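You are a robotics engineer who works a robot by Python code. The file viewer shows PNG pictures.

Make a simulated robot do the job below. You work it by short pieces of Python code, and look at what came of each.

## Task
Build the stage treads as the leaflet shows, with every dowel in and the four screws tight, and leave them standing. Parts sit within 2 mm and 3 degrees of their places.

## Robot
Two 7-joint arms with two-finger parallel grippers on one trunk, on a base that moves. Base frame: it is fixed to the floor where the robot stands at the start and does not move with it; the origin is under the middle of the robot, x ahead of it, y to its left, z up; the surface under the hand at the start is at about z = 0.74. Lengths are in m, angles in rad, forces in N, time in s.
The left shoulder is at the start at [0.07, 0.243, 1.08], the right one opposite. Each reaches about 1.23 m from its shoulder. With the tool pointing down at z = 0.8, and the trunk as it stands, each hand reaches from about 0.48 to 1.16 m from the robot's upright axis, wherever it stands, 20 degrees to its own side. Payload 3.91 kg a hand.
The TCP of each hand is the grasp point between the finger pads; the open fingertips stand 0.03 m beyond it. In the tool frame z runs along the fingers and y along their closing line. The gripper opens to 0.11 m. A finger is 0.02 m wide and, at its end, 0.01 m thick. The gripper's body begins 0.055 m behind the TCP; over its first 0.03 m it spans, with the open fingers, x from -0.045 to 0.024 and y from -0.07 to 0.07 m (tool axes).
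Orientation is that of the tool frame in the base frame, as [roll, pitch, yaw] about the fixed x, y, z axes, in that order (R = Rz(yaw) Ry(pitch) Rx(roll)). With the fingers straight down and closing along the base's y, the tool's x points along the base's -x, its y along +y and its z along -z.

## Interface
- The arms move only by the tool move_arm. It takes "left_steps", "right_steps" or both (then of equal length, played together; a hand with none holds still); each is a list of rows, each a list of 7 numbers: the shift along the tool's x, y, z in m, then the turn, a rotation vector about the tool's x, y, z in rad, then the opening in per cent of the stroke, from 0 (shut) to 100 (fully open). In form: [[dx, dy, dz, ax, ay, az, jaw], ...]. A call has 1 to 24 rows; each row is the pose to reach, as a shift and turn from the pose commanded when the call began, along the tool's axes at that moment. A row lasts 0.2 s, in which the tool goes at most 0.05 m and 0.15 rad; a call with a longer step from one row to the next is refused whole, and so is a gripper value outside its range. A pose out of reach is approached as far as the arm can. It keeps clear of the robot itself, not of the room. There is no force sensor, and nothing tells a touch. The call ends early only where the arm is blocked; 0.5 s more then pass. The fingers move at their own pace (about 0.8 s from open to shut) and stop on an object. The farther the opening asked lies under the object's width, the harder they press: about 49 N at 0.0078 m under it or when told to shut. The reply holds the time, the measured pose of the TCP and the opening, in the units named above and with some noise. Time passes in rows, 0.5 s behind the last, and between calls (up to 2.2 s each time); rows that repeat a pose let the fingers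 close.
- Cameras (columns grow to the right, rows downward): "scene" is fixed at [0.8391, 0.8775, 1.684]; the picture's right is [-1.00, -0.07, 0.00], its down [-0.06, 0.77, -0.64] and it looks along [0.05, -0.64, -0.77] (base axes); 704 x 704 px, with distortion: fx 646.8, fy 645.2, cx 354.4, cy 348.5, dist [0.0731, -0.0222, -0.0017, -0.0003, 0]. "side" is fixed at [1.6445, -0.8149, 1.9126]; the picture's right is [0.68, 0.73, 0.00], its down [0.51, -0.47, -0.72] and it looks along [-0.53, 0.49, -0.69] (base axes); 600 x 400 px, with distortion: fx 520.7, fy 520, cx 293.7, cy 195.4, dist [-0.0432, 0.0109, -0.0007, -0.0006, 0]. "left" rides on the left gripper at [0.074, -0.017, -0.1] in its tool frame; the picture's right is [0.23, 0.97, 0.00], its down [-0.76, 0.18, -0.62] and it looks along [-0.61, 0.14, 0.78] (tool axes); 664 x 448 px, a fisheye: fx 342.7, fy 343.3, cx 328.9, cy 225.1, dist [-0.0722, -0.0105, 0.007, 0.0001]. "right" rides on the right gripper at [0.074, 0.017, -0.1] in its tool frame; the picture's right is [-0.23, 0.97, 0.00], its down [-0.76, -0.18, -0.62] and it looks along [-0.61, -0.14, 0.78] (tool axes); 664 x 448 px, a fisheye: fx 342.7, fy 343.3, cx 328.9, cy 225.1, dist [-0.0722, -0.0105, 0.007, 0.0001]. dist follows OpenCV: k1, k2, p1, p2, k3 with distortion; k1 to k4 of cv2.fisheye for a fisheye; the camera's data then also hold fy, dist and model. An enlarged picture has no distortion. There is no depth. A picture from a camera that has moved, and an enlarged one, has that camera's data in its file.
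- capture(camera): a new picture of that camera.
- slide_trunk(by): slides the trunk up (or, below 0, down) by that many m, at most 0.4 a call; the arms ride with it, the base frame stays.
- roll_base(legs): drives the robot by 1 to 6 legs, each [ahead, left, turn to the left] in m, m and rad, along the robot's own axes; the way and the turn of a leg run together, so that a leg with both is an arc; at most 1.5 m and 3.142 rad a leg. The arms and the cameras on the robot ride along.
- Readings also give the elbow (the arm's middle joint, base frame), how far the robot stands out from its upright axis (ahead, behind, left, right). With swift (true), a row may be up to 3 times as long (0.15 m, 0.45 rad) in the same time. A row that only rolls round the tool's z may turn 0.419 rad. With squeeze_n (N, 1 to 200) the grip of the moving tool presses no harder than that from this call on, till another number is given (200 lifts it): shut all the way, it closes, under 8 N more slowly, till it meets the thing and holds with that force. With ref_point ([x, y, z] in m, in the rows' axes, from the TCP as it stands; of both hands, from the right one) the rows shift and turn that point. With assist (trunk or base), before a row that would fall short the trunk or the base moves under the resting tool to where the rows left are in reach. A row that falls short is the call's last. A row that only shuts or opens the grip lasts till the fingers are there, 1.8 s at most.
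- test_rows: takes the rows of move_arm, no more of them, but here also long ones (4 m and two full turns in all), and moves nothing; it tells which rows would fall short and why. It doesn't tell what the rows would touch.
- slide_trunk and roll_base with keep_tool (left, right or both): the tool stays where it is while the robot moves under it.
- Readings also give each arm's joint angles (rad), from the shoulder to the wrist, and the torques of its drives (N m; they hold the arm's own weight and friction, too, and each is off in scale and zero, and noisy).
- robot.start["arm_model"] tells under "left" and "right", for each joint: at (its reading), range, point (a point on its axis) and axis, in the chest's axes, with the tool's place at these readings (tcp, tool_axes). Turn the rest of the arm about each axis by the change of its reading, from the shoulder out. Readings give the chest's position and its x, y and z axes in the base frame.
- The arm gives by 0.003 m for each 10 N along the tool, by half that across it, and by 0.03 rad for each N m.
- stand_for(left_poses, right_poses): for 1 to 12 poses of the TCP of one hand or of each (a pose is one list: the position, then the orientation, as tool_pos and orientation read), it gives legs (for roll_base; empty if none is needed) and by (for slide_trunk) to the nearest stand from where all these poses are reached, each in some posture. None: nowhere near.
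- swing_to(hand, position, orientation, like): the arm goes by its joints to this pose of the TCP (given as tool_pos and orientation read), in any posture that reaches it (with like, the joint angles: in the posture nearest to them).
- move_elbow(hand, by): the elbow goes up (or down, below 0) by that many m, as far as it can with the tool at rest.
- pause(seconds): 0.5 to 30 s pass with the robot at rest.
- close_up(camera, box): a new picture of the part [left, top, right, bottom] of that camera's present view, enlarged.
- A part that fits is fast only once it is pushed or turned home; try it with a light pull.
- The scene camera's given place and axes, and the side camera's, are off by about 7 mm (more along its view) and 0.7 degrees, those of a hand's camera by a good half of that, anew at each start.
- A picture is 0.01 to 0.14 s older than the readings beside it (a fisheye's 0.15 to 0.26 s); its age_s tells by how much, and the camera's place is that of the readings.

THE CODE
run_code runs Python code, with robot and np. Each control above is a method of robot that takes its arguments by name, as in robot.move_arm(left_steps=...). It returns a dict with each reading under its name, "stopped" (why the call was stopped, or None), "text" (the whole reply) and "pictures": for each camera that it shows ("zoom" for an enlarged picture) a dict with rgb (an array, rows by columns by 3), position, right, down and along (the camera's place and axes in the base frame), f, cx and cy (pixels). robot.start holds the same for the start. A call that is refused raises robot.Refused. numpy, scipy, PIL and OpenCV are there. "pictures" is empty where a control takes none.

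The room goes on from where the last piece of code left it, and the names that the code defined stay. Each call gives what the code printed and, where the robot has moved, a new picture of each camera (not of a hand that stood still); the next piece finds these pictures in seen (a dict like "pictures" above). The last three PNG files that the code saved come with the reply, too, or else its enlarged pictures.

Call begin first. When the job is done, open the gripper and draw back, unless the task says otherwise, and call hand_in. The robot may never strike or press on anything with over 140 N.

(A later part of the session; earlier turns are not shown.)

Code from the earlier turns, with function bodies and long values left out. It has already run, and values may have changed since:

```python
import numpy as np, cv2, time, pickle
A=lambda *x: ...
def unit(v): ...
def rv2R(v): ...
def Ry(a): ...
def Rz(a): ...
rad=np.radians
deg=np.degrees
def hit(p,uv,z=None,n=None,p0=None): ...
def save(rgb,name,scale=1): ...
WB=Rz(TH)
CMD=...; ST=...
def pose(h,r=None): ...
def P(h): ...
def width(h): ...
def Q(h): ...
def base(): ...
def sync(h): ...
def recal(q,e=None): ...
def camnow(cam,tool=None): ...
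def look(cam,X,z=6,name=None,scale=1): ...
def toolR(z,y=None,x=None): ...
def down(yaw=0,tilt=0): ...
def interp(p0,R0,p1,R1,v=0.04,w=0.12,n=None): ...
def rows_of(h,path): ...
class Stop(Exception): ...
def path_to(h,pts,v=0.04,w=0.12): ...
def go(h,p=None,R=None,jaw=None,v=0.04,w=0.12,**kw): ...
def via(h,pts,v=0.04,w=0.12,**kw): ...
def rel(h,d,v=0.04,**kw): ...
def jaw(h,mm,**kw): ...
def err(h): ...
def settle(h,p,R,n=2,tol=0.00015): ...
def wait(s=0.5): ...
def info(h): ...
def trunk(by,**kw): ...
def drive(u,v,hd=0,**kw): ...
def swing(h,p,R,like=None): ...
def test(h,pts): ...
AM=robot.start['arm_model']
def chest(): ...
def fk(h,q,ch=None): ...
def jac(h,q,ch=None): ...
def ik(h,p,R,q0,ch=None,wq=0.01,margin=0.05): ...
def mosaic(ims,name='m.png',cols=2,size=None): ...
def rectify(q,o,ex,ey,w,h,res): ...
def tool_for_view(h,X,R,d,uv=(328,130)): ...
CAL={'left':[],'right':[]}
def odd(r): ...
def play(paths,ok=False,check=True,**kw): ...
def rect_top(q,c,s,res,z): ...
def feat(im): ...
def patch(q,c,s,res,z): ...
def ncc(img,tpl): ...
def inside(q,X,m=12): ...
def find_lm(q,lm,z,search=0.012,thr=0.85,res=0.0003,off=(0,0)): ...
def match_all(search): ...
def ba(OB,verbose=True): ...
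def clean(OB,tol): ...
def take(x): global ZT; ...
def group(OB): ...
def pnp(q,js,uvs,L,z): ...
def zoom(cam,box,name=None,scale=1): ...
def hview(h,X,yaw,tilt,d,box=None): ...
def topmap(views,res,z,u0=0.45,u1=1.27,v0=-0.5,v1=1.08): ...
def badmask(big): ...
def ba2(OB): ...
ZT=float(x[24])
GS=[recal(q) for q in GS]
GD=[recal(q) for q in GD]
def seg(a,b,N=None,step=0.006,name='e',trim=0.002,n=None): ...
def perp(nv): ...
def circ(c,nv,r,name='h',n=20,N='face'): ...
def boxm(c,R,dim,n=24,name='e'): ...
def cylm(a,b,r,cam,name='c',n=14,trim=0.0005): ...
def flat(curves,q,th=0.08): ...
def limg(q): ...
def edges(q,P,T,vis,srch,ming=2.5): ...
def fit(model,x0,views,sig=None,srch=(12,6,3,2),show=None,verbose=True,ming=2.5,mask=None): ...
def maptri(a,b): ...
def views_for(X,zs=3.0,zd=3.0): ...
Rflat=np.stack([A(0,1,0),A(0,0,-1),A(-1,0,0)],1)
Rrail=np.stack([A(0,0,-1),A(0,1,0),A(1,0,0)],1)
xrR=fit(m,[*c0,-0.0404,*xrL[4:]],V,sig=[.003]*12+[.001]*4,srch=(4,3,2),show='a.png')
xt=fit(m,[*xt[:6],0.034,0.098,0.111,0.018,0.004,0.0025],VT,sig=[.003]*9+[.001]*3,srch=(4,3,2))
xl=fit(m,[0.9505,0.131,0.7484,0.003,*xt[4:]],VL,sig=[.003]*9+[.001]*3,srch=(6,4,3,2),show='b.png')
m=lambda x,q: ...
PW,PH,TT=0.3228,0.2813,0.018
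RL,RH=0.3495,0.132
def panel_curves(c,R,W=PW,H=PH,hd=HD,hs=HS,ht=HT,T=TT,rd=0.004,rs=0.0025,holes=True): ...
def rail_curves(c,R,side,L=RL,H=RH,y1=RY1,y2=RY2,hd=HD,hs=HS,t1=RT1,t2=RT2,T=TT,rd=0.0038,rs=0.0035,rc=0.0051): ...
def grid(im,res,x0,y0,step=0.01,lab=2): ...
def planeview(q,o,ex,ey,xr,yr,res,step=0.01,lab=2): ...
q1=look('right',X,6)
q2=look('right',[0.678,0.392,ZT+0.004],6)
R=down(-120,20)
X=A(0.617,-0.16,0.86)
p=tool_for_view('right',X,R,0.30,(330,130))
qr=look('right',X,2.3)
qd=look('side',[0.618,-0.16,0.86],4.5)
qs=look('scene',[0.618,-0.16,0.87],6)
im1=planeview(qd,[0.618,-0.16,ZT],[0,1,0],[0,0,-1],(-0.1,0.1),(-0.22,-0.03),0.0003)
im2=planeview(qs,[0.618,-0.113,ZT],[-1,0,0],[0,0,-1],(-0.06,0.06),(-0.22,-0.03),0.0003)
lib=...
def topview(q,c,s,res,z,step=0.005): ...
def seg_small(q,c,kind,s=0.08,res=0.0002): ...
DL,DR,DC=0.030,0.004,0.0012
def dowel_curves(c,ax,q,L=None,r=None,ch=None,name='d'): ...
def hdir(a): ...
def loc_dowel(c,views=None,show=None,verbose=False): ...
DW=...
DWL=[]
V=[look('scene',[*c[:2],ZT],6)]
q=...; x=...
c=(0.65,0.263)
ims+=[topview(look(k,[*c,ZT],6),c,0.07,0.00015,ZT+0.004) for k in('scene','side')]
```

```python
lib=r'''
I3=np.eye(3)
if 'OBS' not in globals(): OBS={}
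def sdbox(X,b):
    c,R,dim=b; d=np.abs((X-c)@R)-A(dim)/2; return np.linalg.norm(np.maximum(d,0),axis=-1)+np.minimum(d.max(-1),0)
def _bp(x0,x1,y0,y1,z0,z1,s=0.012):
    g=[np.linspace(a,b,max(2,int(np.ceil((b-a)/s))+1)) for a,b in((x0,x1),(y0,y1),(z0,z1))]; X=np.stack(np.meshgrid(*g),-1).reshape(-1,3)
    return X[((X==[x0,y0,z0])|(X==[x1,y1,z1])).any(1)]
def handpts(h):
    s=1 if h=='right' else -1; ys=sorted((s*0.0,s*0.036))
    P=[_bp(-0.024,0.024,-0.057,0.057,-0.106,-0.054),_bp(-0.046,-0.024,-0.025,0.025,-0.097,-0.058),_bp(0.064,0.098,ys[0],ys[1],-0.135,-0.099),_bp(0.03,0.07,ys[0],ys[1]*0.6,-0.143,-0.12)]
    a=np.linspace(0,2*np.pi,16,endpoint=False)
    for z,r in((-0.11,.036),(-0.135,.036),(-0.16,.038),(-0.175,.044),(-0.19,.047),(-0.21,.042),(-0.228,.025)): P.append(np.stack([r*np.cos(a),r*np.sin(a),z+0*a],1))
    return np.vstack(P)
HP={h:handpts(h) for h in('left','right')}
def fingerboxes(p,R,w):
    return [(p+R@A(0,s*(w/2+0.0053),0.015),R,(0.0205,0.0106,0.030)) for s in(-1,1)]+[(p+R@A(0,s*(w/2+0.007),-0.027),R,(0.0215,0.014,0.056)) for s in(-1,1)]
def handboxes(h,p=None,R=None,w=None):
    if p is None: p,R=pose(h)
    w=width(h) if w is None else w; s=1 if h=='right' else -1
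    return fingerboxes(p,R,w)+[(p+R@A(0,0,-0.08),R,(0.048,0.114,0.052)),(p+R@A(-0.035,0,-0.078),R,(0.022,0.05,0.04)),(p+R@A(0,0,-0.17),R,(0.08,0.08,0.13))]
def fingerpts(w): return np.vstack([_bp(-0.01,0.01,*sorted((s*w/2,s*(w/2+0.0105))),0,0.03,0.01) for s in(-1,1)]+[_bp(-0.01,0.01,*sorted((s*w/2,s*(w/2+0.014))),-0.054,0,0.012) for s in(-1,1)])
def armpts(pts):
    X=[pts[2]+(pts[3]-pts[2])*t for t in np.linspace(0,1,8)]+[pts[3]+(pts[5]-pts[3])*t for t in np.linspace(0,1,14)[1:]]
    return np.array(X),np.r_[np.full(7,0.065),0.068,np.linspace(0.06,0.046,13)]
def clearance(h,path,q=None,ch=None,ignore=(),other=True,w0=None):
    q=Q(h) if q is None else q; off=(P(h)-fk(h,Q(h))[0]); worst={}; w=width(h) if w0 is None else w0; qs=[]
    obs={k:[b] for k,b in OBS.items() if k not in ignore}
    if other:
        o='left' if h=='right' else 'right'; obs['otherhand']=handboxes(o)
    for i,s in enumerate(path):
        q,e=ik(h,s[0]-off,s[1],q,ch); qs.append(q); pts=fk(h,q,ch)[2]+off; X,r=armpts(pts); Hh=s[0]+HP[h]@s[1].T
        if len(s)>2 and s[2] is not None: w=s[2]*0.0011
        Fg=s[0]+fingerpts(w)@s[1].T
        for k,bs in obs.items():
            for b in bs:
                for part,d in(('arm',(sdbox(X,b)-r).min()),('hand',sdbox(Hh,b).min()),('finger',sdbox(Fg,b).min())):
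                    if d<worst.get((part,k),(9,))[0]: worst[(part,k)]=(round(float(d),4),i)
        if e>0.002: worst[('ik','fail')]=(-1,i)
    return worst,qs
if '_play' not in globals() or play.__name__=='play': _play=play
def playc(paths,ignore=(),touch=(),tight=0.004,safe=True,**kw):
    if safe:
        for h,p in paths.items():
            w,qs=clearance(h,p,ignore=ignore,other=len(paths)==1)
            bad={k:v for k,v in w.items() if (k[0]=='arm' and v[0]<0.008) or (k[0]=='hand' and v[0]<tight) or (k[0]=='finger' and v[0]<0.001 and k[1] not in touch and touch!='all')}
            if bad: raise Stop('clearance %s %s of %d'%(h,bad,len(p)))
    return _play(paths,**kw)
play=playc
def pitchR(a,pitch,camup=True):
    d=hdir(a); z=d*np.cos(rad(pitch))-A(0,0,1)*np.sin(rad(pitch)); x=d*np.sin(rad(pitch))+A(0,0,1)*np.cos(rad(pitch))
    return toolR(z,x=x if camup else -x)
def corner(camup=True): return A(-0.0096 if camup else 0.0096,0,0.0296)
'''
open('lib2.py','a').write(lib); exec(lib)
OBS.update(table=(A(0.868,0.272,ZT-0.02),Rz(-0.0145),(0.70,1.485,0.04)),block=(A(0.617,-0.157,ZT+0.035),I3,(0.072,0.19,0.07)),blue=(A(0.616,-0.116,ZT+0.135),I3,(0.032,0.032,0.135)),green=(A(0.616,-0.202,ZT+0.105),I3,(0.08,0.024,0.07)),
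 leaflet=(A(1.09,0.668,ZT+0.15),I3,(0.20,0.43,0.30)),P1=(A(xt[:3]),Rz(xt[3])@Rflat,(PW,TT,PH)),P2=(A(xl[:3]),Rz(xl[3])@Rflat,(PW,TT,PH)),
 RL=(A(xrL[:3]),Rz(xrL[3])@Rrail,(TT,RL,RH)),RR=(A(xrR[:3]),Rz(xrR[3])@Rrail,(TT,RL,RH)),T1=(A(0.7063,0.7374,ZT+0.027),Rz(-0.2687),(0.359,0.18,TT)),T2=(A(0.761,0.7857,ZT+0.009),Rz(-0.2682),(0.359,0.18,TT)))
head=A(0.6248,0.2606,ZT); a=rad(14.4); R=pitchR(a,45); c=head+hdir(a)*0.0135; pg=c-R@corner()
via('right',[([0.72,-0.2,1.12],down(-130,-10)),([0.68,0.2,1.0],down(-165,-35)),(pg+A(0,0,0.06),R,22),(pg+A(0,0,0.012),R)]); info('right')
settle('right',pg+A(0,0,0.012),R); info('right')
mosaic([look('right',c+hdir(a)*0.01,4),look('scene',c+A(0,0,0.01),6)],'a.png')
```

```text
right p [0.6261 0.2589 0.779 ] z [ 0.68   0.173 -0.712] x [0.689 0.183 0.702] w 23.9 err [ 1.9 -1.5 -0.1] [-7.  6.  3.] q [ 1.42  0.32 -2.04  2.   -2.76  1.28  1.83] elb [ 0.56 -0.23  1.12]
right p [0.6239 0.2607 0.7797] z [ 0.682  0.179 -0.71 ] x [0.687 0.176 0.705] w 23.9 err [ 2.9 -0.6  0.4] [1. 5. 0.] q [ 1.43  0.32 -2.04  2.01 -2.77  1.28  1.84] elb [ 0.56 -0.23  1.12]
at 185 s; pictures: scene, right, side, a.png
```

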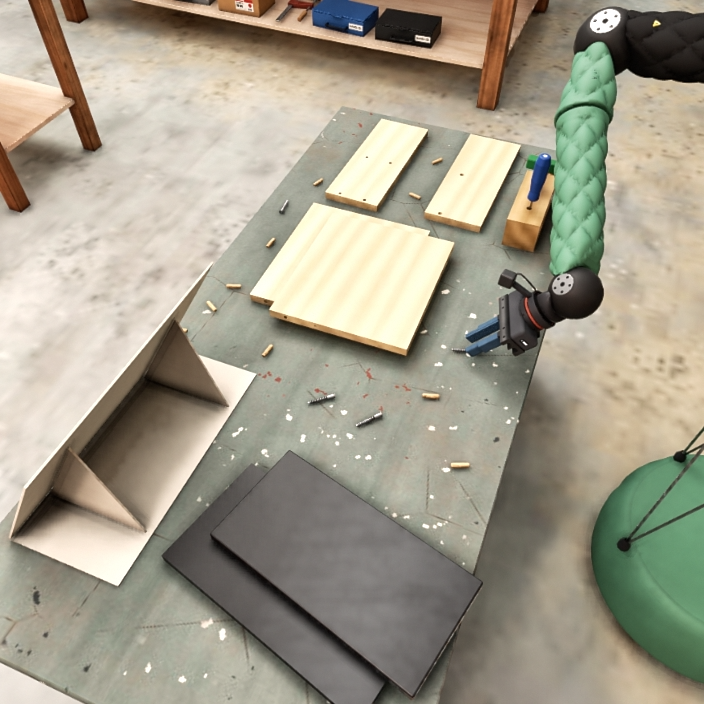

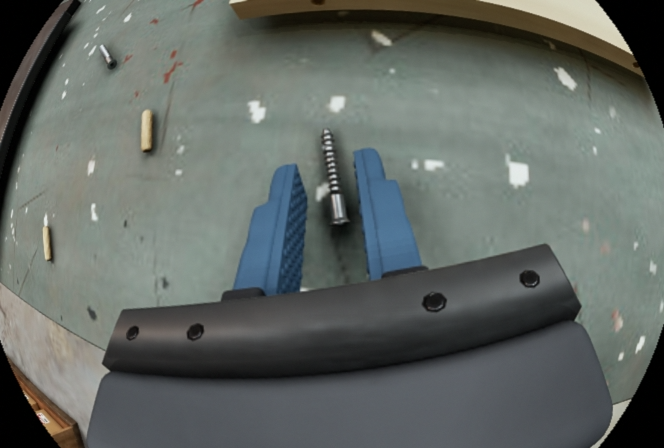

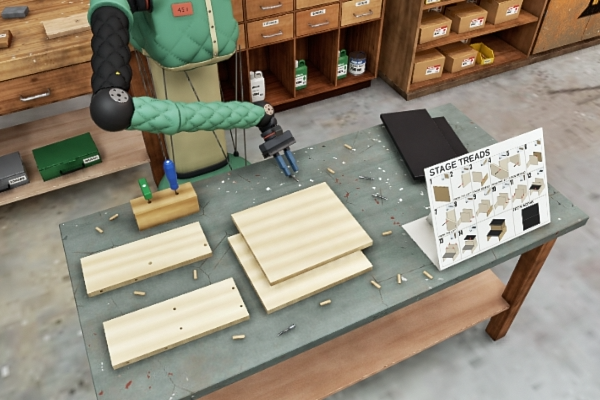

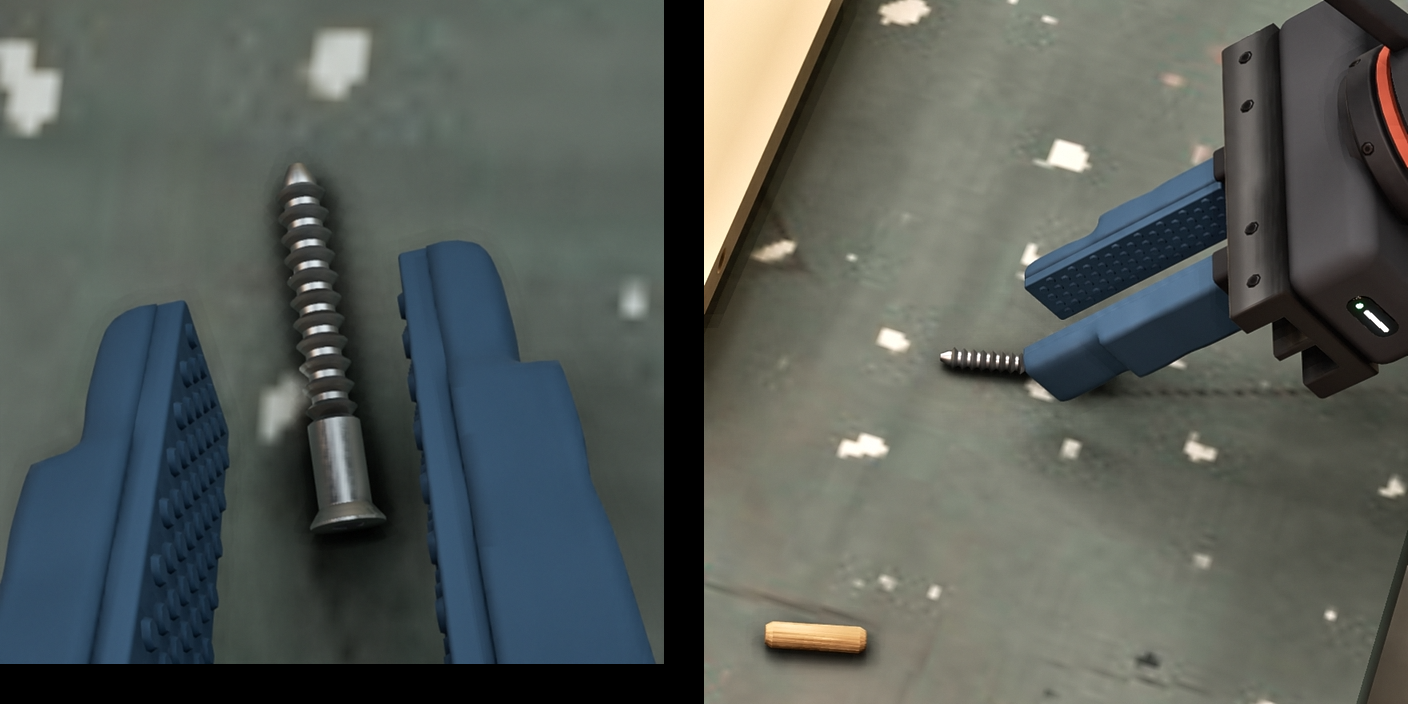

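```python
rel('right',[0,0,-0.009],v=0.01,touch='all'); 
for i in range(5):
    rel('right',[0,0,-0.001],touch='all'); p,R=pose('right'); print(round((p+R@corner())[2]-ZT,4),err('right')[0].round(1),err('right')[1].round(0),ST['right_joint torques'])
rel('right',[0,0,0.001],touch='all')
jaw('right',0,squeeze_n=30,touch='all'); print(width('right'))
q0=look('right',c+hdir(a)*0.01,4)
rel('right',[0,0,0.04],v=0.015,touch='all'); print(width('right'))
mosaic([q0,look('right',c+hdir(a)*0.01+A(0,0,0.04),4),look('scene',c+A(0,0,0.045),6)],'a.png',cols=3,size=520)
```

```text
0.0015 [ 0.1 -0.9 -0.6] [0. 5. 1.] [36.99, 4.91, 23.27, 6.65, -1.95, 0.75, 0.41]
0.0019 [0.7 0.6 0.8] [0. 5. 1.] [34.95, 7.17, 20.34, 5.32, -1.71, 0.67, 0.23]
0.0018 [0.8 0.3 1.7] [ 0.  2. -0.] [35.68, 5.98, 19.37, 5.86, -1.08, 0.77, 0.24]
0.0018 [0.7 0.3 2.7] [2. 3. 0.] [32.81, 5.02, 17.48, 6.34, -0.6, 0.65, 0.27]
0.0019 [0.6 0.3 3.7] [ 1. -2. -0.] [33.49, 5.63, 16.08, 6.34, -0.03, 0.7, 0.38]
0.0058
0.0058
at 191 s; pictures: scene, right, side, a.png
```

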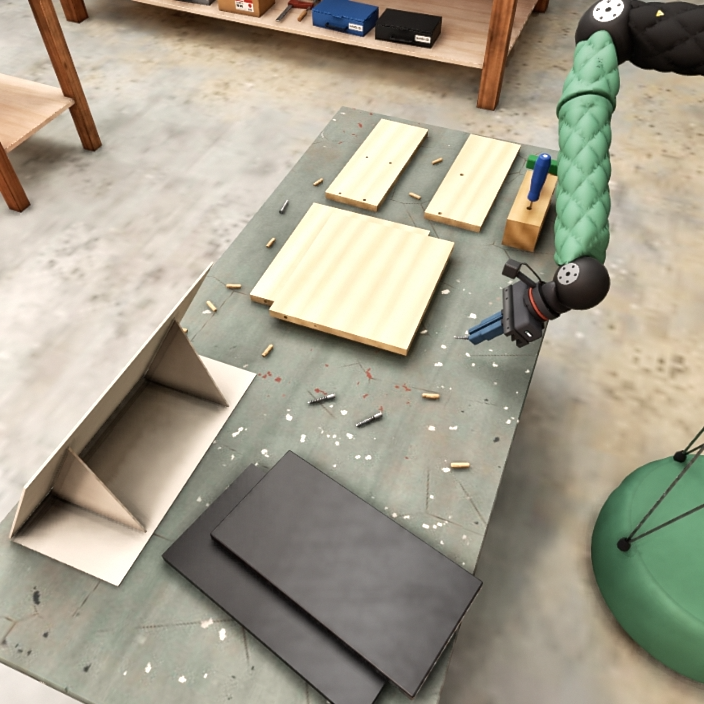

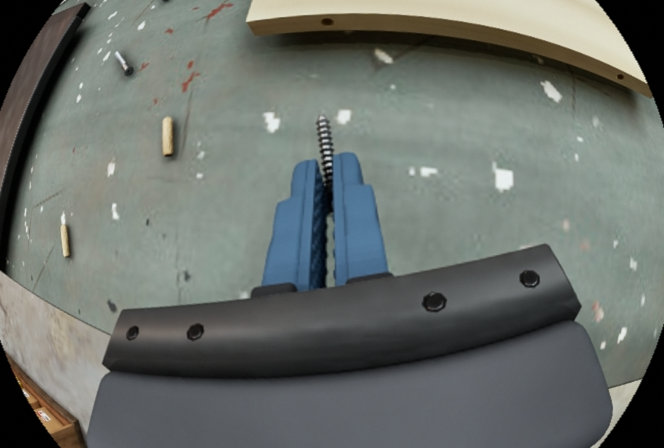

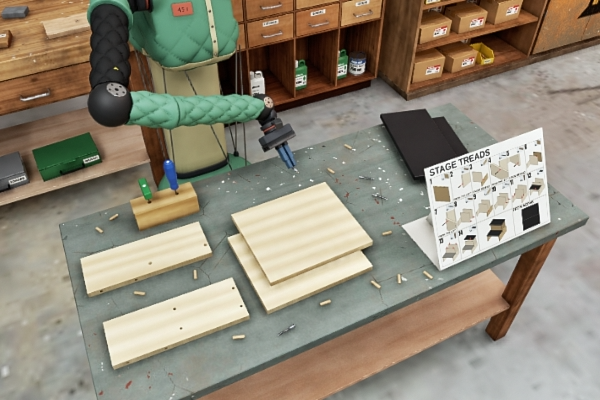

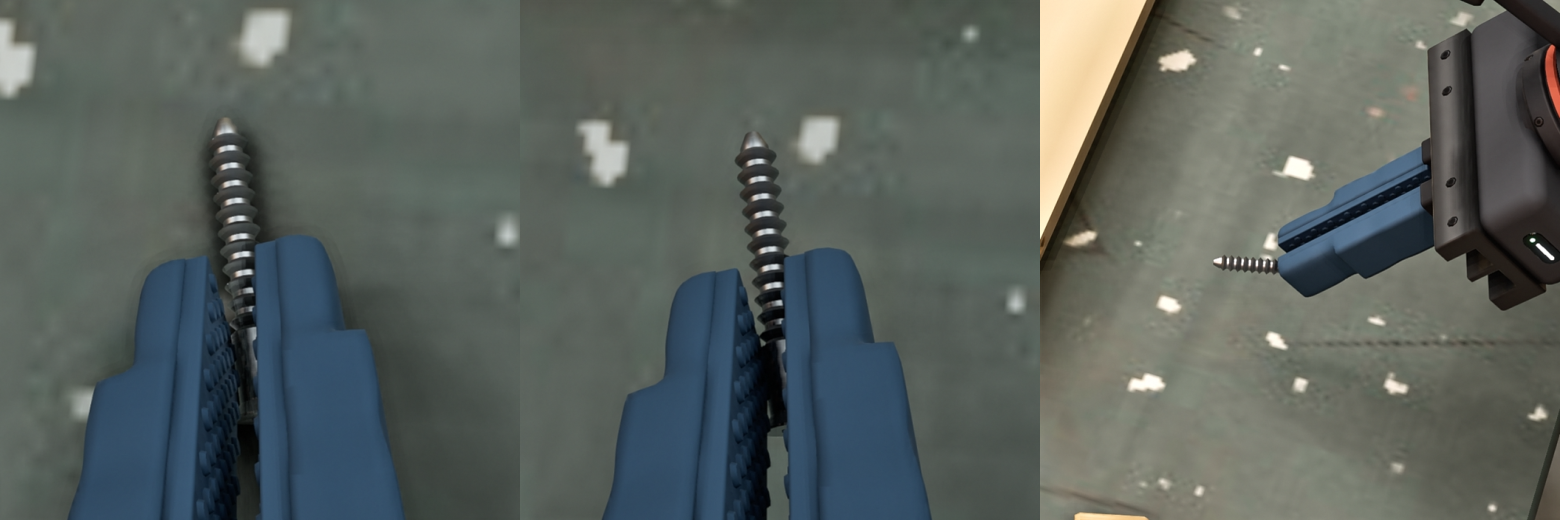

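```python
R=pitchR(rad(88),45); c=A(0.887,-0.25,ZT+0.0012); pg=c-R@corner()
via('right',[([0.68,0.25,0.98],None),([0.85,0.0,1.02],R),(pg+A(0,0,0.06),R),(pg+A(0,0,0.008),R)]); settle('right',pg+A(0,0,0.008),R,1); info('right')
rel('right',[0,0,-0.007],v=0.005,touch='all'); info('right')
jaw('right',20,touch='all'); rel('right',[0,0,0.08],touch='all'); 
q=look('right',c+A(0,0.01,0),4); save(q['rgb'],'a.png',0.7)
```

```text
right p [ 0.8863 -0.262   0.775 ] z [ 0.026  0.704 -0.71 ] x [0.027 0.709 0.705] w 5.8 err [ 2.9 -1.  -0.9] [-5.  4. -4.] q [ 1.27  0.84 -1.64  1.06 -0.75  1.13 -1.65] elb [ 0.41 -0.47  1.09]
right p [ 0.8865 -0.2624  0.7679] z [ 0.026  0.708 -0.705] x [0.028 0.705 0.709] w 5.8 err [ 3.1 -1.4 -1. ] [ 1.  4. -5.] q [ 1.27  0.84 -1.66  1.05 -0.74  1.12 -1.66] elb [ 0.42 -0.47  1.09]
at 201 s; pictures: scene, right, side, a.png
```

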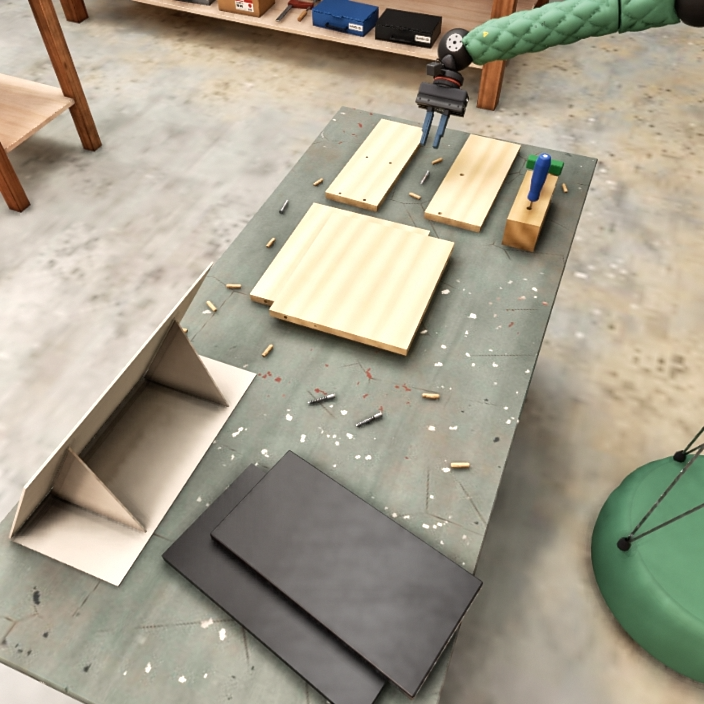

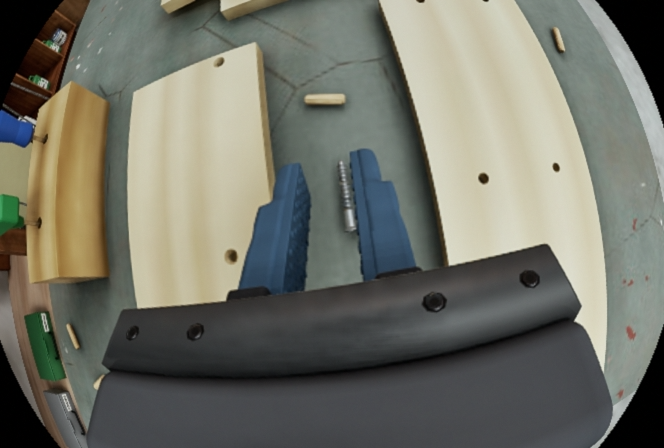

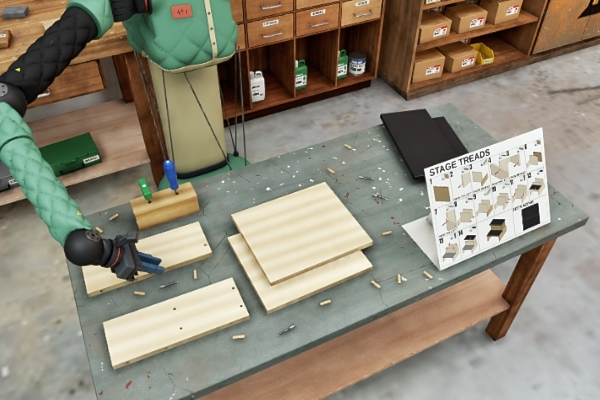

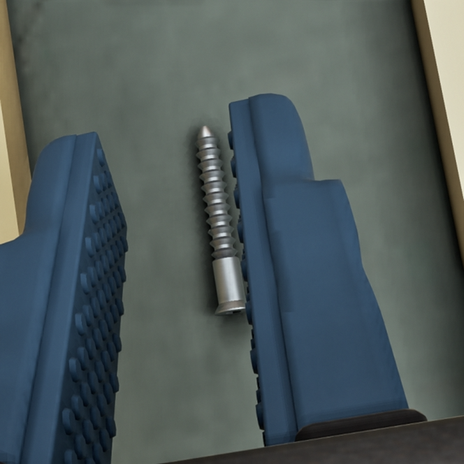

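```python
go('right',[0.85,-0.2,1.02],down(-130,0),100); drive(0.13,0.15,0)
via('right',[([1.0,0.05,1.0],down(-180,0)),([1.109,0.15,0.86],None)]); sync('right')
go('right',[1.109,0.15,ZT+0.03+0.03],down(180,0)); settle('right',[1.109,0.15,ZT+0.06],down(180,0),1)
go('right',[CMD['right'][0][0],CMD['right'][0][1],CMD['right'][0][2]-0.025],v=0.015); info('right')
rel('right',[-0.05,0,0],v=0.01,touch='all'); info('right'); print(ST['right_joint torques'])
```

```text
base [0.1284 0.1508 0.0032]
right p [1.1092 0.1509 0.7745] z [ 0.004 -0.003 -1.   ] x [1.    0.    0.004] w 110.0 err [ 1.9 -2.3 -2.4] [ 2. -3.  0.] q [ 1.51  0.14 -2.08  0.92 -1.29  1.12  0.74] elb [ 0.74 -0.13  1.17]
right p [1.0602 0.1491 0.7736] z [ 0.01  -0.005 -1.   ] x [ 1.    -0.003  0.01 ] w 110.0 err [ 2.8 -4.1 -3.3] [-0. -9. -3.] q [ 1.56  0.21 -2.11  1.13 -1.35  1.07  0.88] elb [ 0.74 -0.17  1.2 ]
[44.62, 3.14, 18.98, 3.42, 0.17, 1.58, -0.02]
at 214 s; pictures: scene, right, left, side
```

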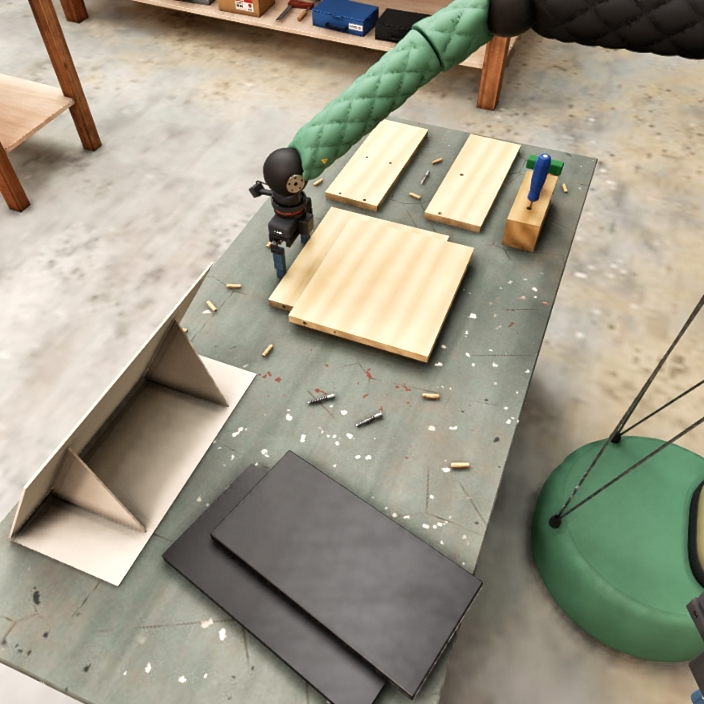

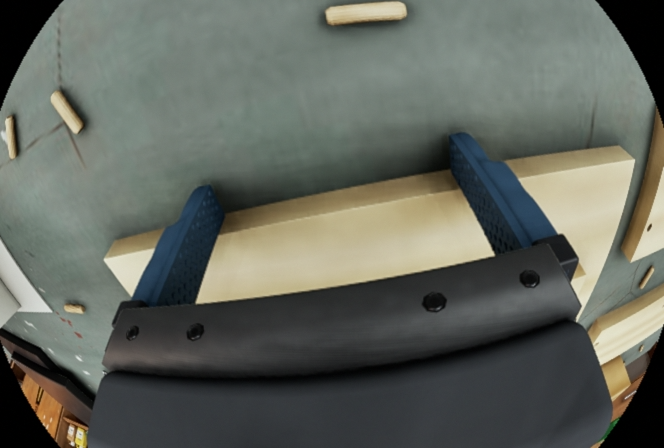

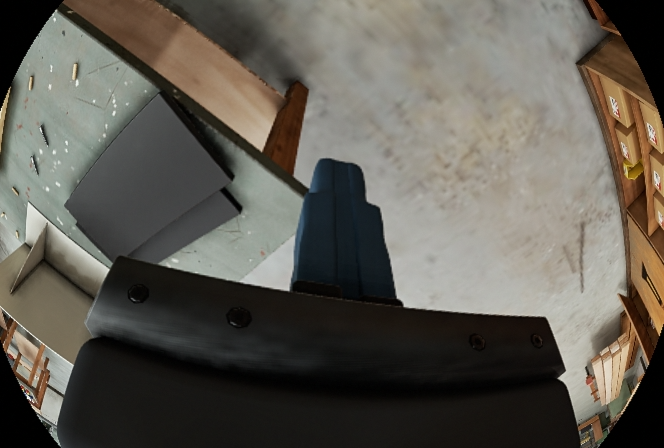

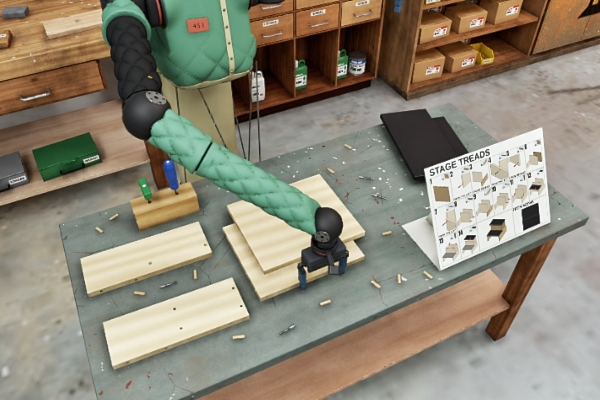

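```python
lib=r'''
def occl(P,cam,boxes,shrink=0.0004):
    out=np.zeros(len(P),bool)
    for c,R,dim in boxes:
        o=(cam-c)@R; d=(P-c)@R-o; hd=A(dim)/2-shrink; d=np.where(np.abs(d)<1e-12,1e-12,d)
        t1=(-hd-o)/d; t2=(hd-o)/d; tn=np.minimum(t1,t2).max(1); tf=np.maximum(t1,t2).min(1)
        out|=(tn<tf)&(tn<0.999)&(tf>0)
    return out
def armboxes(h):
    pts=fk(h,Q(h))[2]+(P(h)-fk(h,Q(h))[0]); out=[]
    for a,b,r in((pts[2],pts[3],0.065),(pts[3],pts[5],0.055)):
        e1,e2=perp(b-a); out.append(((a+b)/2,np.stack([e1,e2,unit(b-a)],1),(2*r,2*r,np.linalg.norm(b-a)+r)))
    return out
def occmask(skip=(),extra=()):
    bx=[b for k,b in OBS.items() if k not in skip and k not in('table','leaflet','blue','green')]+list(extra)
    hb={h:[(c,R,A(d)+0.002) for c,R,d in handboxes(h)] for h in('left','right')}; ab={h:armboxes(h) for h in hb}
    def m(P,q):
        b=list(bx)
        for h in hb: b+=hb[h][:5] if q['cam']==h else hb[h]+ab[h]
        return ~occl(P,q['position'],b)
    return m
def part_curves(name,c,R):
    if name[0]=='P': return panel_curves(c,R)
    if name[0]=='R': return rail_curves(c,R,name[1])
    return boxm(c,R,OBS[name][2])
def fitpart(name,views,c=None,R=None,srch=(10,5,3,2),planar=False,show=None,sig=0.005,sr=0.03,verbose=True,ming=2.5):
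    c=OBS[name][0] if c is None else A(c); R=OBS[name][1] if R is None else R
    s=[sig,sig,1e-5,1e-5,1e-5,sr] if planar else [sig]*3+[sr]*3
    x=fit(lambda x,q:part_curves(name,c+x[:3],rv2R(x[3:])@R),np.zeros(6),views,sig=s,srch=srch,show=show,mask=occmask([name]),verbose=verbose,ming=ming)
    OBS[name]=(c+x[:3],rv2R(x[3:])@R,OBS[name][2])
    if verbose: print(name,OBS[name][0],'moved',(x*1000).round(1))
    return OBS[name]
def shift(name,d): OBS[name]=(OBS[name][0]+A(d),)+OBS[name][1:]
'''
open('lib2.py','a').write(lib); exec(lib)
go('right',[0.810,CMD['right'][0][1],CMD['right'][0][2]],v=0.02,touch='all'); info('right')
d=P('right')[0]-0.0102-(0.9513+PH/2); shift('P1',[d,0,0]); shift('P2',[d,0,0])
rel('right',[0.01,0,0],touch='all'); rel('right',[0,0,0.2],touch='all'); go('right',[0.85,-0.25,1.05],down(-120,0))
drive(-0.22,0.15,0)
V=views_for(OBS['P1'][0],2.4,3)
fitpart('P1',V,planar=True,srch=(14,8,4,2),show='a.png'); fitpart('P2',V,planar=True,srch=(14,8,4,2))
```

```text
right p [0.8157 0.1499 0.7743] z [ 0.002  0.001 -1.   ] x [ 1.    -0.004  0.002] w 110.0 err [ 5.7 -3.4 -2.6] [ 5. -1. -4.] q [ 1.66  0.38 -2.2   1.81 -1.64  0.97  1.44] elb [ 0.72 -0.25  1.25]
STOPPED stopped in leg 1: the robot was blocked (the scanner: something stands in the base's way); the commanded pose is now the measured one
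base [-0.0725  0.1507  0.0002]
fit inliers [(163, 163), (158, 186)] sd [0.1  0.09 0.01 0.01 0.01 0.69]
P1 [0.5995 0.1703 0.7664] moved [-0.3 -0.1  0.   0.   0.  -6.6]
fit inliers [(79, 85), (117, 154)] sd [0.14 0.12 0.01 0.01 0.01 0.93]
P2 [0.6641 0.1302 0.7485] moved [-0.7 -0.5 -0.   0.   0.  -7.7]
at 229 s; pictures: scene, right, left, side, a.png
```

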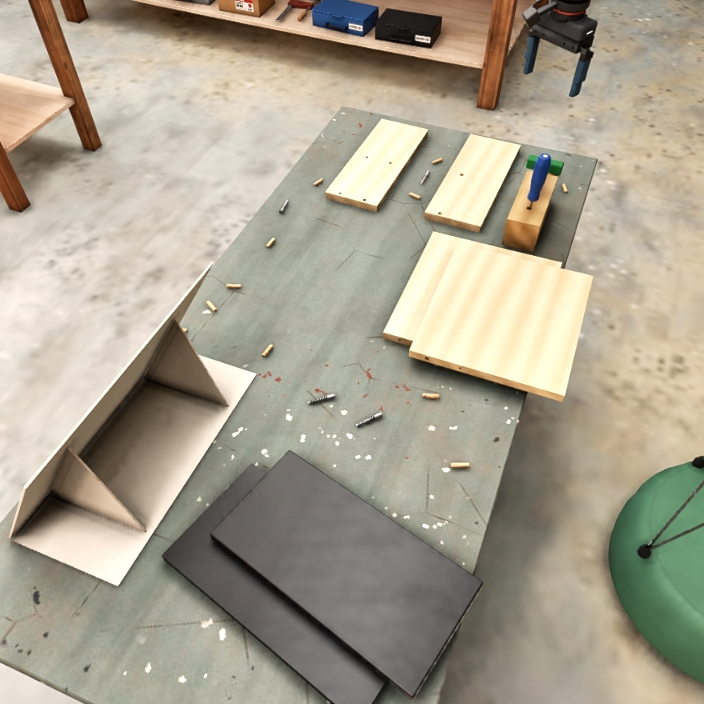

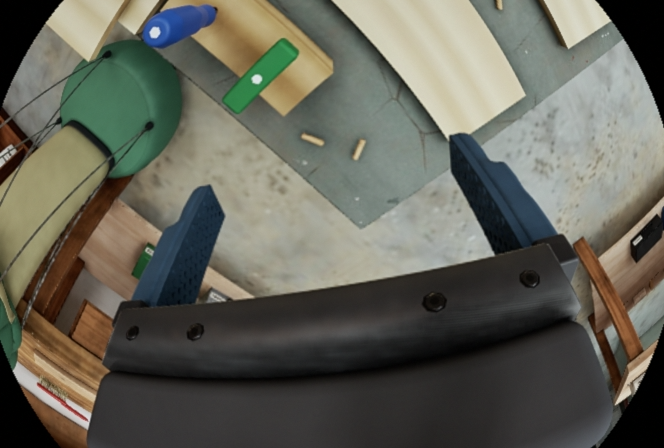

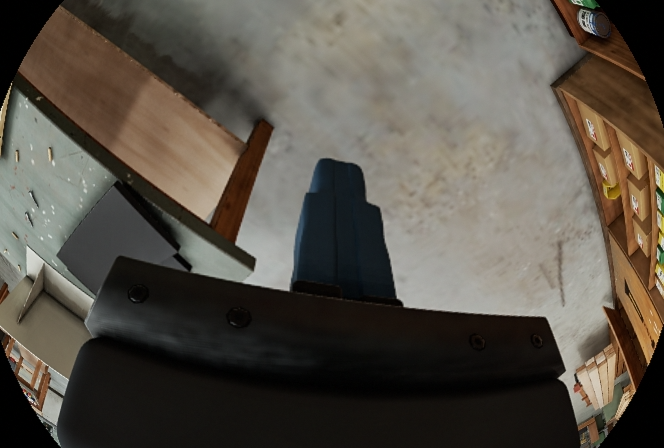

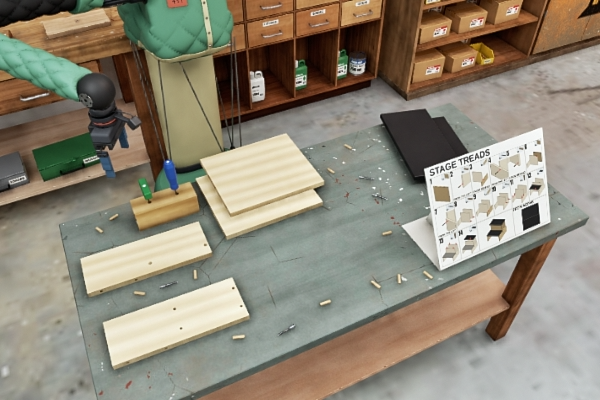

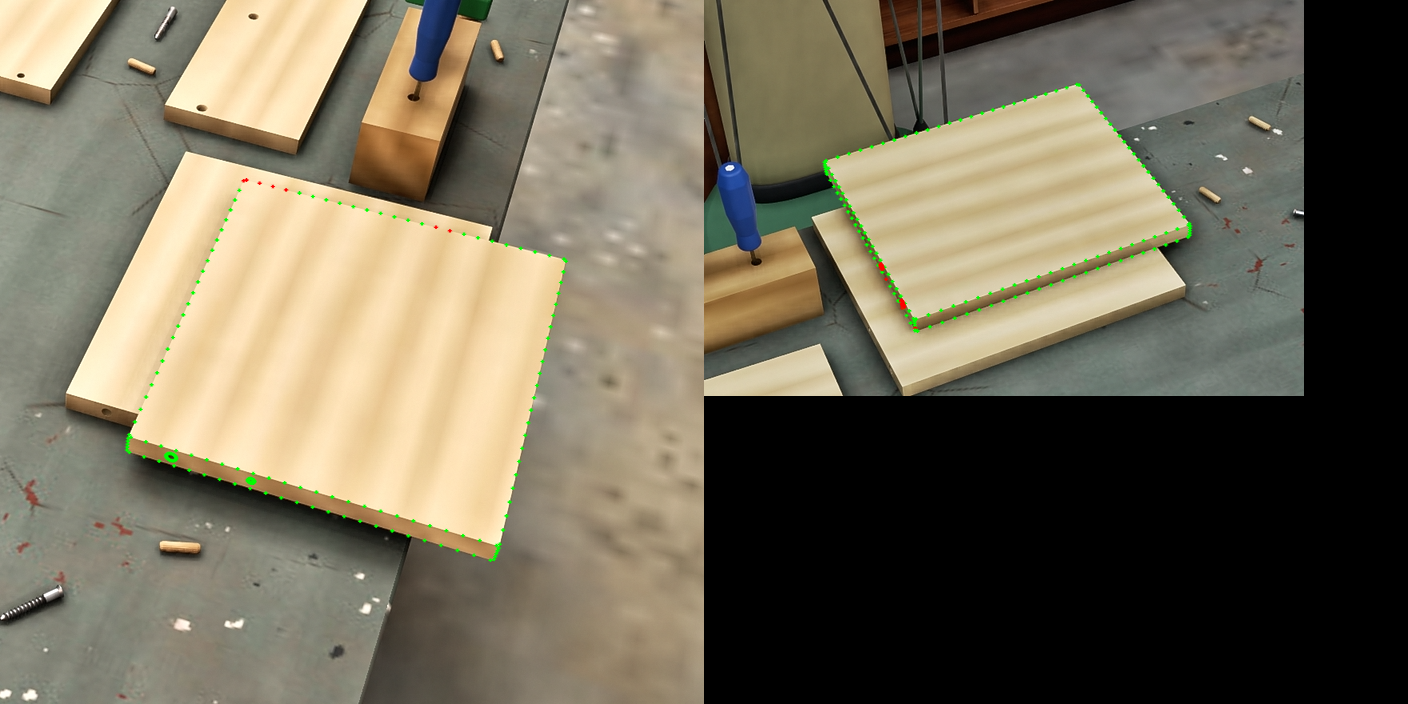

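```python
print(ST['stands out'], WB@A(ST['left_elbow']), WB@A(ST['right_elbow']))
qa=zoom('side',[0,0,300,200]); qb=zoom('side',[180,0,480,200])
mosaic([qa,qb,robot.start['pictures']['side']['rgb']],'a.png')
D=camnow('side')
for nm,uv,z in [('bench shelf front',(0,205),0.2),('bench shelf front',(130,160),0.2),('bench top front',(0,80),0.85),('bench top front',(120,42),0.85),('cabinet foot',(205,133),0),('cabinet foot',(378,78),0),('shelf foot',(408,98),0),('shelf foot',(530,55),0)]: print(nm,hit(D,uv,z))
Sx=camnow('scene')
for nm,uv,z in [('leg',(488,110),0),('leg',(20,210),0),('leg',(92,150),0),('leg',(75,22),0)]: print(nm,hit(Sx,uv,z))
```

```text
[0.798, 0.375, 0.762, 0.804] [-0.3688  0.7924  1.2257] [ 0.2561 -0.5588  1.3232]
bench shelf front [-0.3351 -0.7803  0.2   ]
bench shelf front [-0.3807 -0.1507  0.2   ]
bench top front [-0.2562 -0.5456  0.85  ]
bench top front [-0.3418 -0.0595  0.85  ]
cabinet foot [-0.6813  0.334   0.    ]
cabinet foot [-0.7347  1.6051  0.    ]
shelf foot [-0.4402  1.6452  0.    ]
shelf foot [-0.504   2.7919 -0.    ]
leg [ 1.0342 -1.925   0.    ]
leg [ 2.6234 -0.4455  0.    ]
leg [ 2.6196 -0.9198  0.    ]
leg [ 3.4761 -1.9628  0.    ]
at 229 s; pictures: a.png
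```

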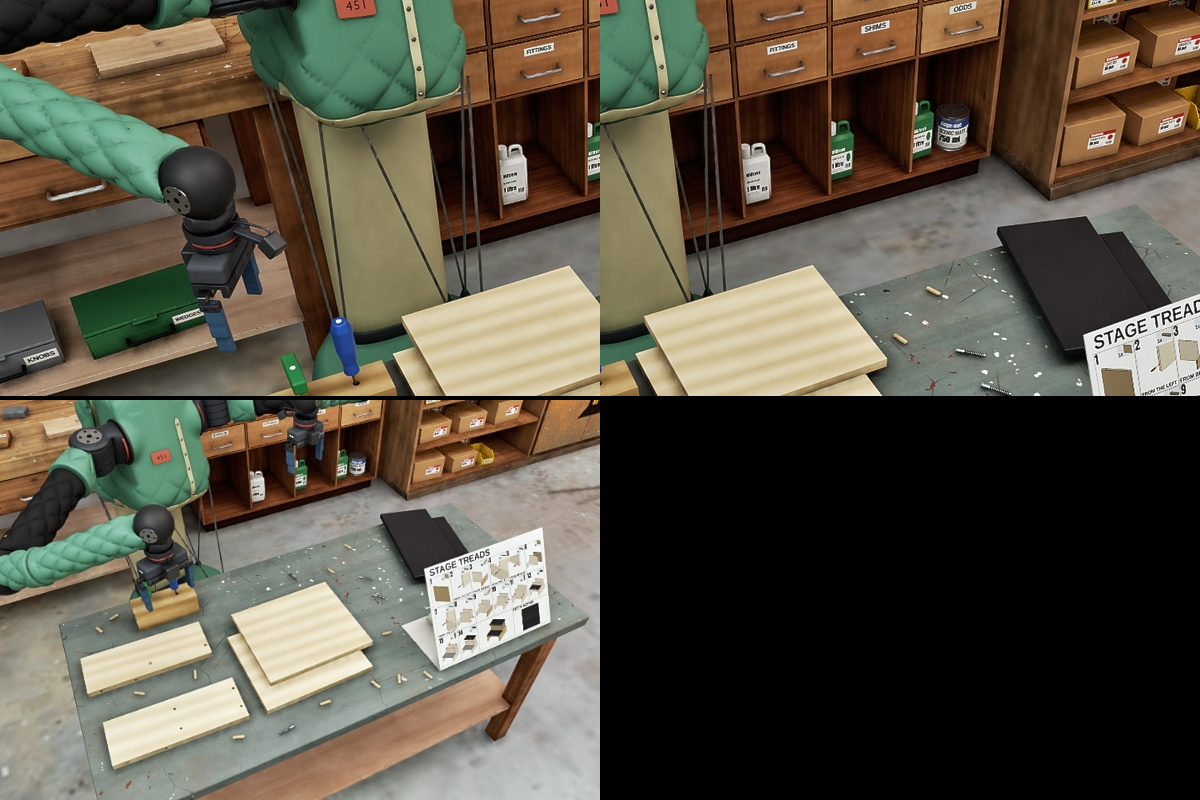

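```python
lib=r'''
def chest_at(u,v,hd=0,z=None):
    z=chest()[0][2] if z is None else z; R=Rz(rad(hd)); return A(u,v,z)+R@A(0.012,0,0),R@Ry(0.009)
def selfclear(h,pts,ch):
    X,r=armpts(pts); c,R=ch; d=(X[4:]-c)@R
    return float((np.hypot(d[:,0],d[:,1]*0.8)-0.16-r[4:]).min())
def postures(h,path,ch=None,n=30,ignore=(),top=3,seed=0,verbose=True,other=False):
    ch=ch or chest(); rng=np.random.default_rng(seed); lo,hi=A(AM[h]['range']).T; out=[]
    for t in range(n):
        q0=Q(h) if t==0 else np.r_[rng.uniform([0.6,0.1,-2.3,0.8],[2.0,1.4,-0.8,2.2]),rng.uniform(lo[4:],hi[4:])*0.8]
        q,e=ik(h,path[0][0],path[0][1],q0,ch,margin=0.15)
        if e>1e-3 or any(np.abs(q-o[1]).max()<0.25 for o in out): continue
        w,qs=clearance(h,path,q,ch,ignore=ignore,other=other); qs=np.array(qs)
        if ('ik','fail') in w: continue
        mg=np.minimum(qs-lo,hi-qs).min(0); jump=np.abs(np.diff(qs,axis=0)).max() if len(qs)>1 else 0
        cl=min([v[0] for k,v in w.items() if k[0]=='arm']+[1]); sc=min(selfclear(h,fk(h,qq,ch)[2],ch) for qq in qs[::3])
        score=min(mg.min(),0.5)+min(np.abs(qs[:,5]).min(),0.6)*0.5+min(cl,0.06)*8+min(sc,0.05)*8-jump*0.5
        out.append((score,q,qs[-1],mg.min(),int(mg.argmin())+1,np.abs(qs[:,5]).min(),cl,sc,jump))
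    out.sort(key=lambda o:-o[0])
    if verbose:
        for o in out[:top]: print(' %.2f'%o[0],o[1].round(2),'->',o[2].round(2),'marg %.2f j%d j6 %.2f clr %.3f self %.2f jump %.2f'%o[3:])
        if not out: print(' none')
    return out
def arc(p,R,c,axis,ang,n,d=(0,0,0)):
    return [(c+rv2R(unit(axis)*ang*i/n)@(p-c)+A(d)*i/n,rv2R(unit(axis)*ang*i/n)@R,None) for i in range(1,n+1)]
def line(p0,R0,p1,R1=None,v=0.04,w=0.12): return [(a,b,None) for a,b in interp(A(p0),R0,A(p1),R0 if R1 is None else R1,v,w)]
'''
open('lib2.py','a').write(lib); exec(lib)
OBS['bench']=(A(-0.70,-0.85,0.52),I3,(0.74,1.85,1.04)); OBS['cabinet']=(A(-0.9,1.0,1.0),I3,(0.56,1.7,2.0))
c,Rp,_=OBS['P1']; pg=c+Rp[:,2]*(PH/2-0.022); piv=c-Rp[:,2]*PH/2-A(0,0,0.009)
for h,b in(('right',(-0.06,0.15)),('right',(-0.06,0.0)),('left',(-0.07,0.15)),('left',(-0.1,0.35))):
    for s in(1,-1):
        R=toolR(-Rp[:,2],x=[0,s,0]); pre=pg-R[:,2]*0.07
        path=[(pre,R,None)]+line(pre,R,pg)+arc(pg,R,piv,[0,1,0],np.pi/2,14)
        print(h,b,s); postures(h,path,chest_at(*b),n=20,ignore=['P1'],top=2)
```

```text
right (-0.06, 0.15) 1
 none
right (-0.06, 0.15) -1
 1.14 [ 0.71  0.48 -1.87  2.14 -1.   -1.83  0.09] -> [ 1.18  0.32 -1.04  1.61  1.18 -1.96 -0.46] marg 0.05 j6 j6 1.75 clr 0.067 self 0.06 jump 0.19
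right (-0.06, 0.0) 1
 none
right (-0.06, 0.0) -1
 1.10 [ 0.63  0.21 -1.76  1.94 -1.   -1.82 -0.03] -> [ 1.2   0.07 -1.06  1.42  1.09 -1.96 -0.41] marg 0.05 j6 j6 1.74 clr 0.061 self 0.08 jump 0.26
left (-0.07, 0.15) 1
 1.22 [ 0.81  0.54 -1.96  2.17 -0.95 -1.85  0.18] -> [ 1.24  0.42 -1.13  1.62  1.27 -1.87 -0.48] marg 0.14 j6 j6 1.74 clr 0.130 self 0.07 jump 0.20
left (-0.07, 0.15) -1
 none
left (-0.1, 0.35) 1
 1.15 [ 0.74  0.19 -1.81  1.89 -0.89 -1.83  0.05] -> [ 1.18  0.   -0.99  1.29  0.99 -1.96 -0.52] marg 0.05 j6 j6 1.74 clr 0.093 self 0.12 jump 0.16
left (-0.1, 0.35) -1
 none
at 229 s; pictures: none, as the robot has not moved
```

```python
src=open('lib2.py').read().replace("rng.uniform([0.6,0.1,-2.3,0.8],[2.0,1.4,-0.8,2.2])","rng.uniform([-0.3,0.0,-2.3,0.8],[2.0,1.9,-0.2,2.3])"); open('lib2.py','w').write(src)
exec(src[src.index('def postures'):src.index('def arc')])
for h,b in(('right',(-0.06,0.15)),('right',(-0.06,-0.1)),('left',(-0.07,0.15)),('left',(-0.1,0.45))):
    for s in(1,-1):
        R=toolR(-Rp[:,2],x=[0,s,0]); pre=pg-R[:,2]*0.07
        path=[(pre,R,None)]+line(pre,R,pg)+arc(pg,R,piv,[0,1,0],np.pi/2,14,d=(0.08,0,0))
        print(h,b,s); postures(h,path,chest_at(*b),n=40,ignore=['P1'],top=2)
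print(Q('left'),Q('right'))
```

```text
right (-0.06, 0.15) 1
 none
right (-0.06, 0.15) -1
 1.16 [ 0.73  0.48 -1.89  2.14 -0.98 -1.85  0.1 ] -> [ 1.21  0.24 -1.    1.38  1.1  -1.94 -0.63] marg 0.07 j6 j6 1.75 clr 0.068 self 0.06 jump 0.19
 1.02 [ 0.36  0.52 -1.5   2.14 -1.17 -1.54 -0.06] -> [ 1.19  0.23 -0.97  1.38  1.07 -1.96 -0.64] marg 0.05 j6 j6 1.48 clr 0.046 self 0.06 jump 0.19
right (-0.06, -0.1) 1
 none
right (-0.06, -0.1) -1
 0.98 [ 0.62  0.02 -1.75  1.77 -0.97 -1.82 -0.03] -> [ 1.19 -0.25 -0.82  0.95  0.72 -1.95 -0.68] marg 0.05 j6 j6 1.75 clr 0.043 self 0.10 jump 0.23
left (-0.07, 0.15) 1
 1.22 [ 0.81  0.54 -1.96  2.17 -0.95 -1.85  0.18] -> [ 1.31  0.35 -1.19  1.38  1.27 -1.8  -0.62] marg 0.14 j6 j6 1.66 clr 0.130 self 0.07 jump 0.20
 1.14 [ 0.31  0.6  -1.42  2.17 -1.18 -1.45 -0.04] -> [ 1.16  0.28 -0.94  1.38  1.06 -1.96 -0.69] marg 0.05 j6 j6 1.39 clr 0.117 self 0.07 jump 0.19
left (-0.07, 0.15) -1
 none
left (-0.1, 0.45) 1
 1.11 [ 0.68  0.01 -1.75  1.72 -0.9  -1.79  0.01] -> [ 1.23 -0.35 -0.68  0.74  0.56 -1.88 -0.82] marg 0.06 j2 j6 1.70 clr 0.098 self 0.12 jump 0.26
 0.81 [ 0.25 -0.   -1.33  1.72 -1.28 -1.37 -0.21] -> [ 1.22 -0.35 -0.66  0.74  0.54 -1.89 -0.83] marg 0.05 j2 j6 1.32 clr 0.157 self 0.01 jump 0.26
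left (-0.1, 0.45) -1
 none
[ 1.588  2.375 -1.421  2.33   1.672 -1.693  0.482] [ 2.014  1.1   -2.105  1.895 -1.421  1.379 -0.309]
at 229 s; pictures: none, as the robot has not moved
```

```python
go('right',[0.60,-0.50,1.1],down(-110,0)); via('left',[([0.45,0.8,1.1],down(-20,0),45)]); drive(-0.07,0.23,0)
R=toolR(-Rp[:,2],x=[0,1,0]); pre=pg-R[:,2]*0.075
via('left',[([0.62,0.35,1.02],down(-90,0)),([0.60,0.19,0.95],toolR([1,0,-0.3],x=[0,1,0])),(pre+A(0,0,0.07),R),(pre,R)]); sync('left'); settle('left',pre,R); info('left')
w,qs=clearance('left',line(pre,R,pg)+arc(pg,R,piv,[0,1,0],np.pi/2,14,d=(0.05,0,0)),ignore=['P1']); print({k:v for k,v in w.items() if v[0]<0.05}); print(qs[7].round(2),qs[-1].round(2))
```

```text
base [-0.0655  0.2317  0.0092]
left p [0.406  0.17   0.7662] z [ 1.    -0.003 -0.003] x [0.003 1.    0.004] w 49.6 err [ 0.2 -0.6 -0.1] [-2.  0.  3.] q [ 0.61  0.44 -1.75  2.09 -1.05 -1.74  0.01] elb [0.28 0.67 0.81]
{('finger', 'table'): (0.0055, 1), ('finger', 'P2'): (0.0107, 2)}
[ 0.81  0.39 -1.23  2.2   0.05 -1.8  -0.3 ] [ 1.17  0.18 -0.97  1.38  1.05 -1.96 -0.61]
at 246 s; pictures: scene, right, left, side
```

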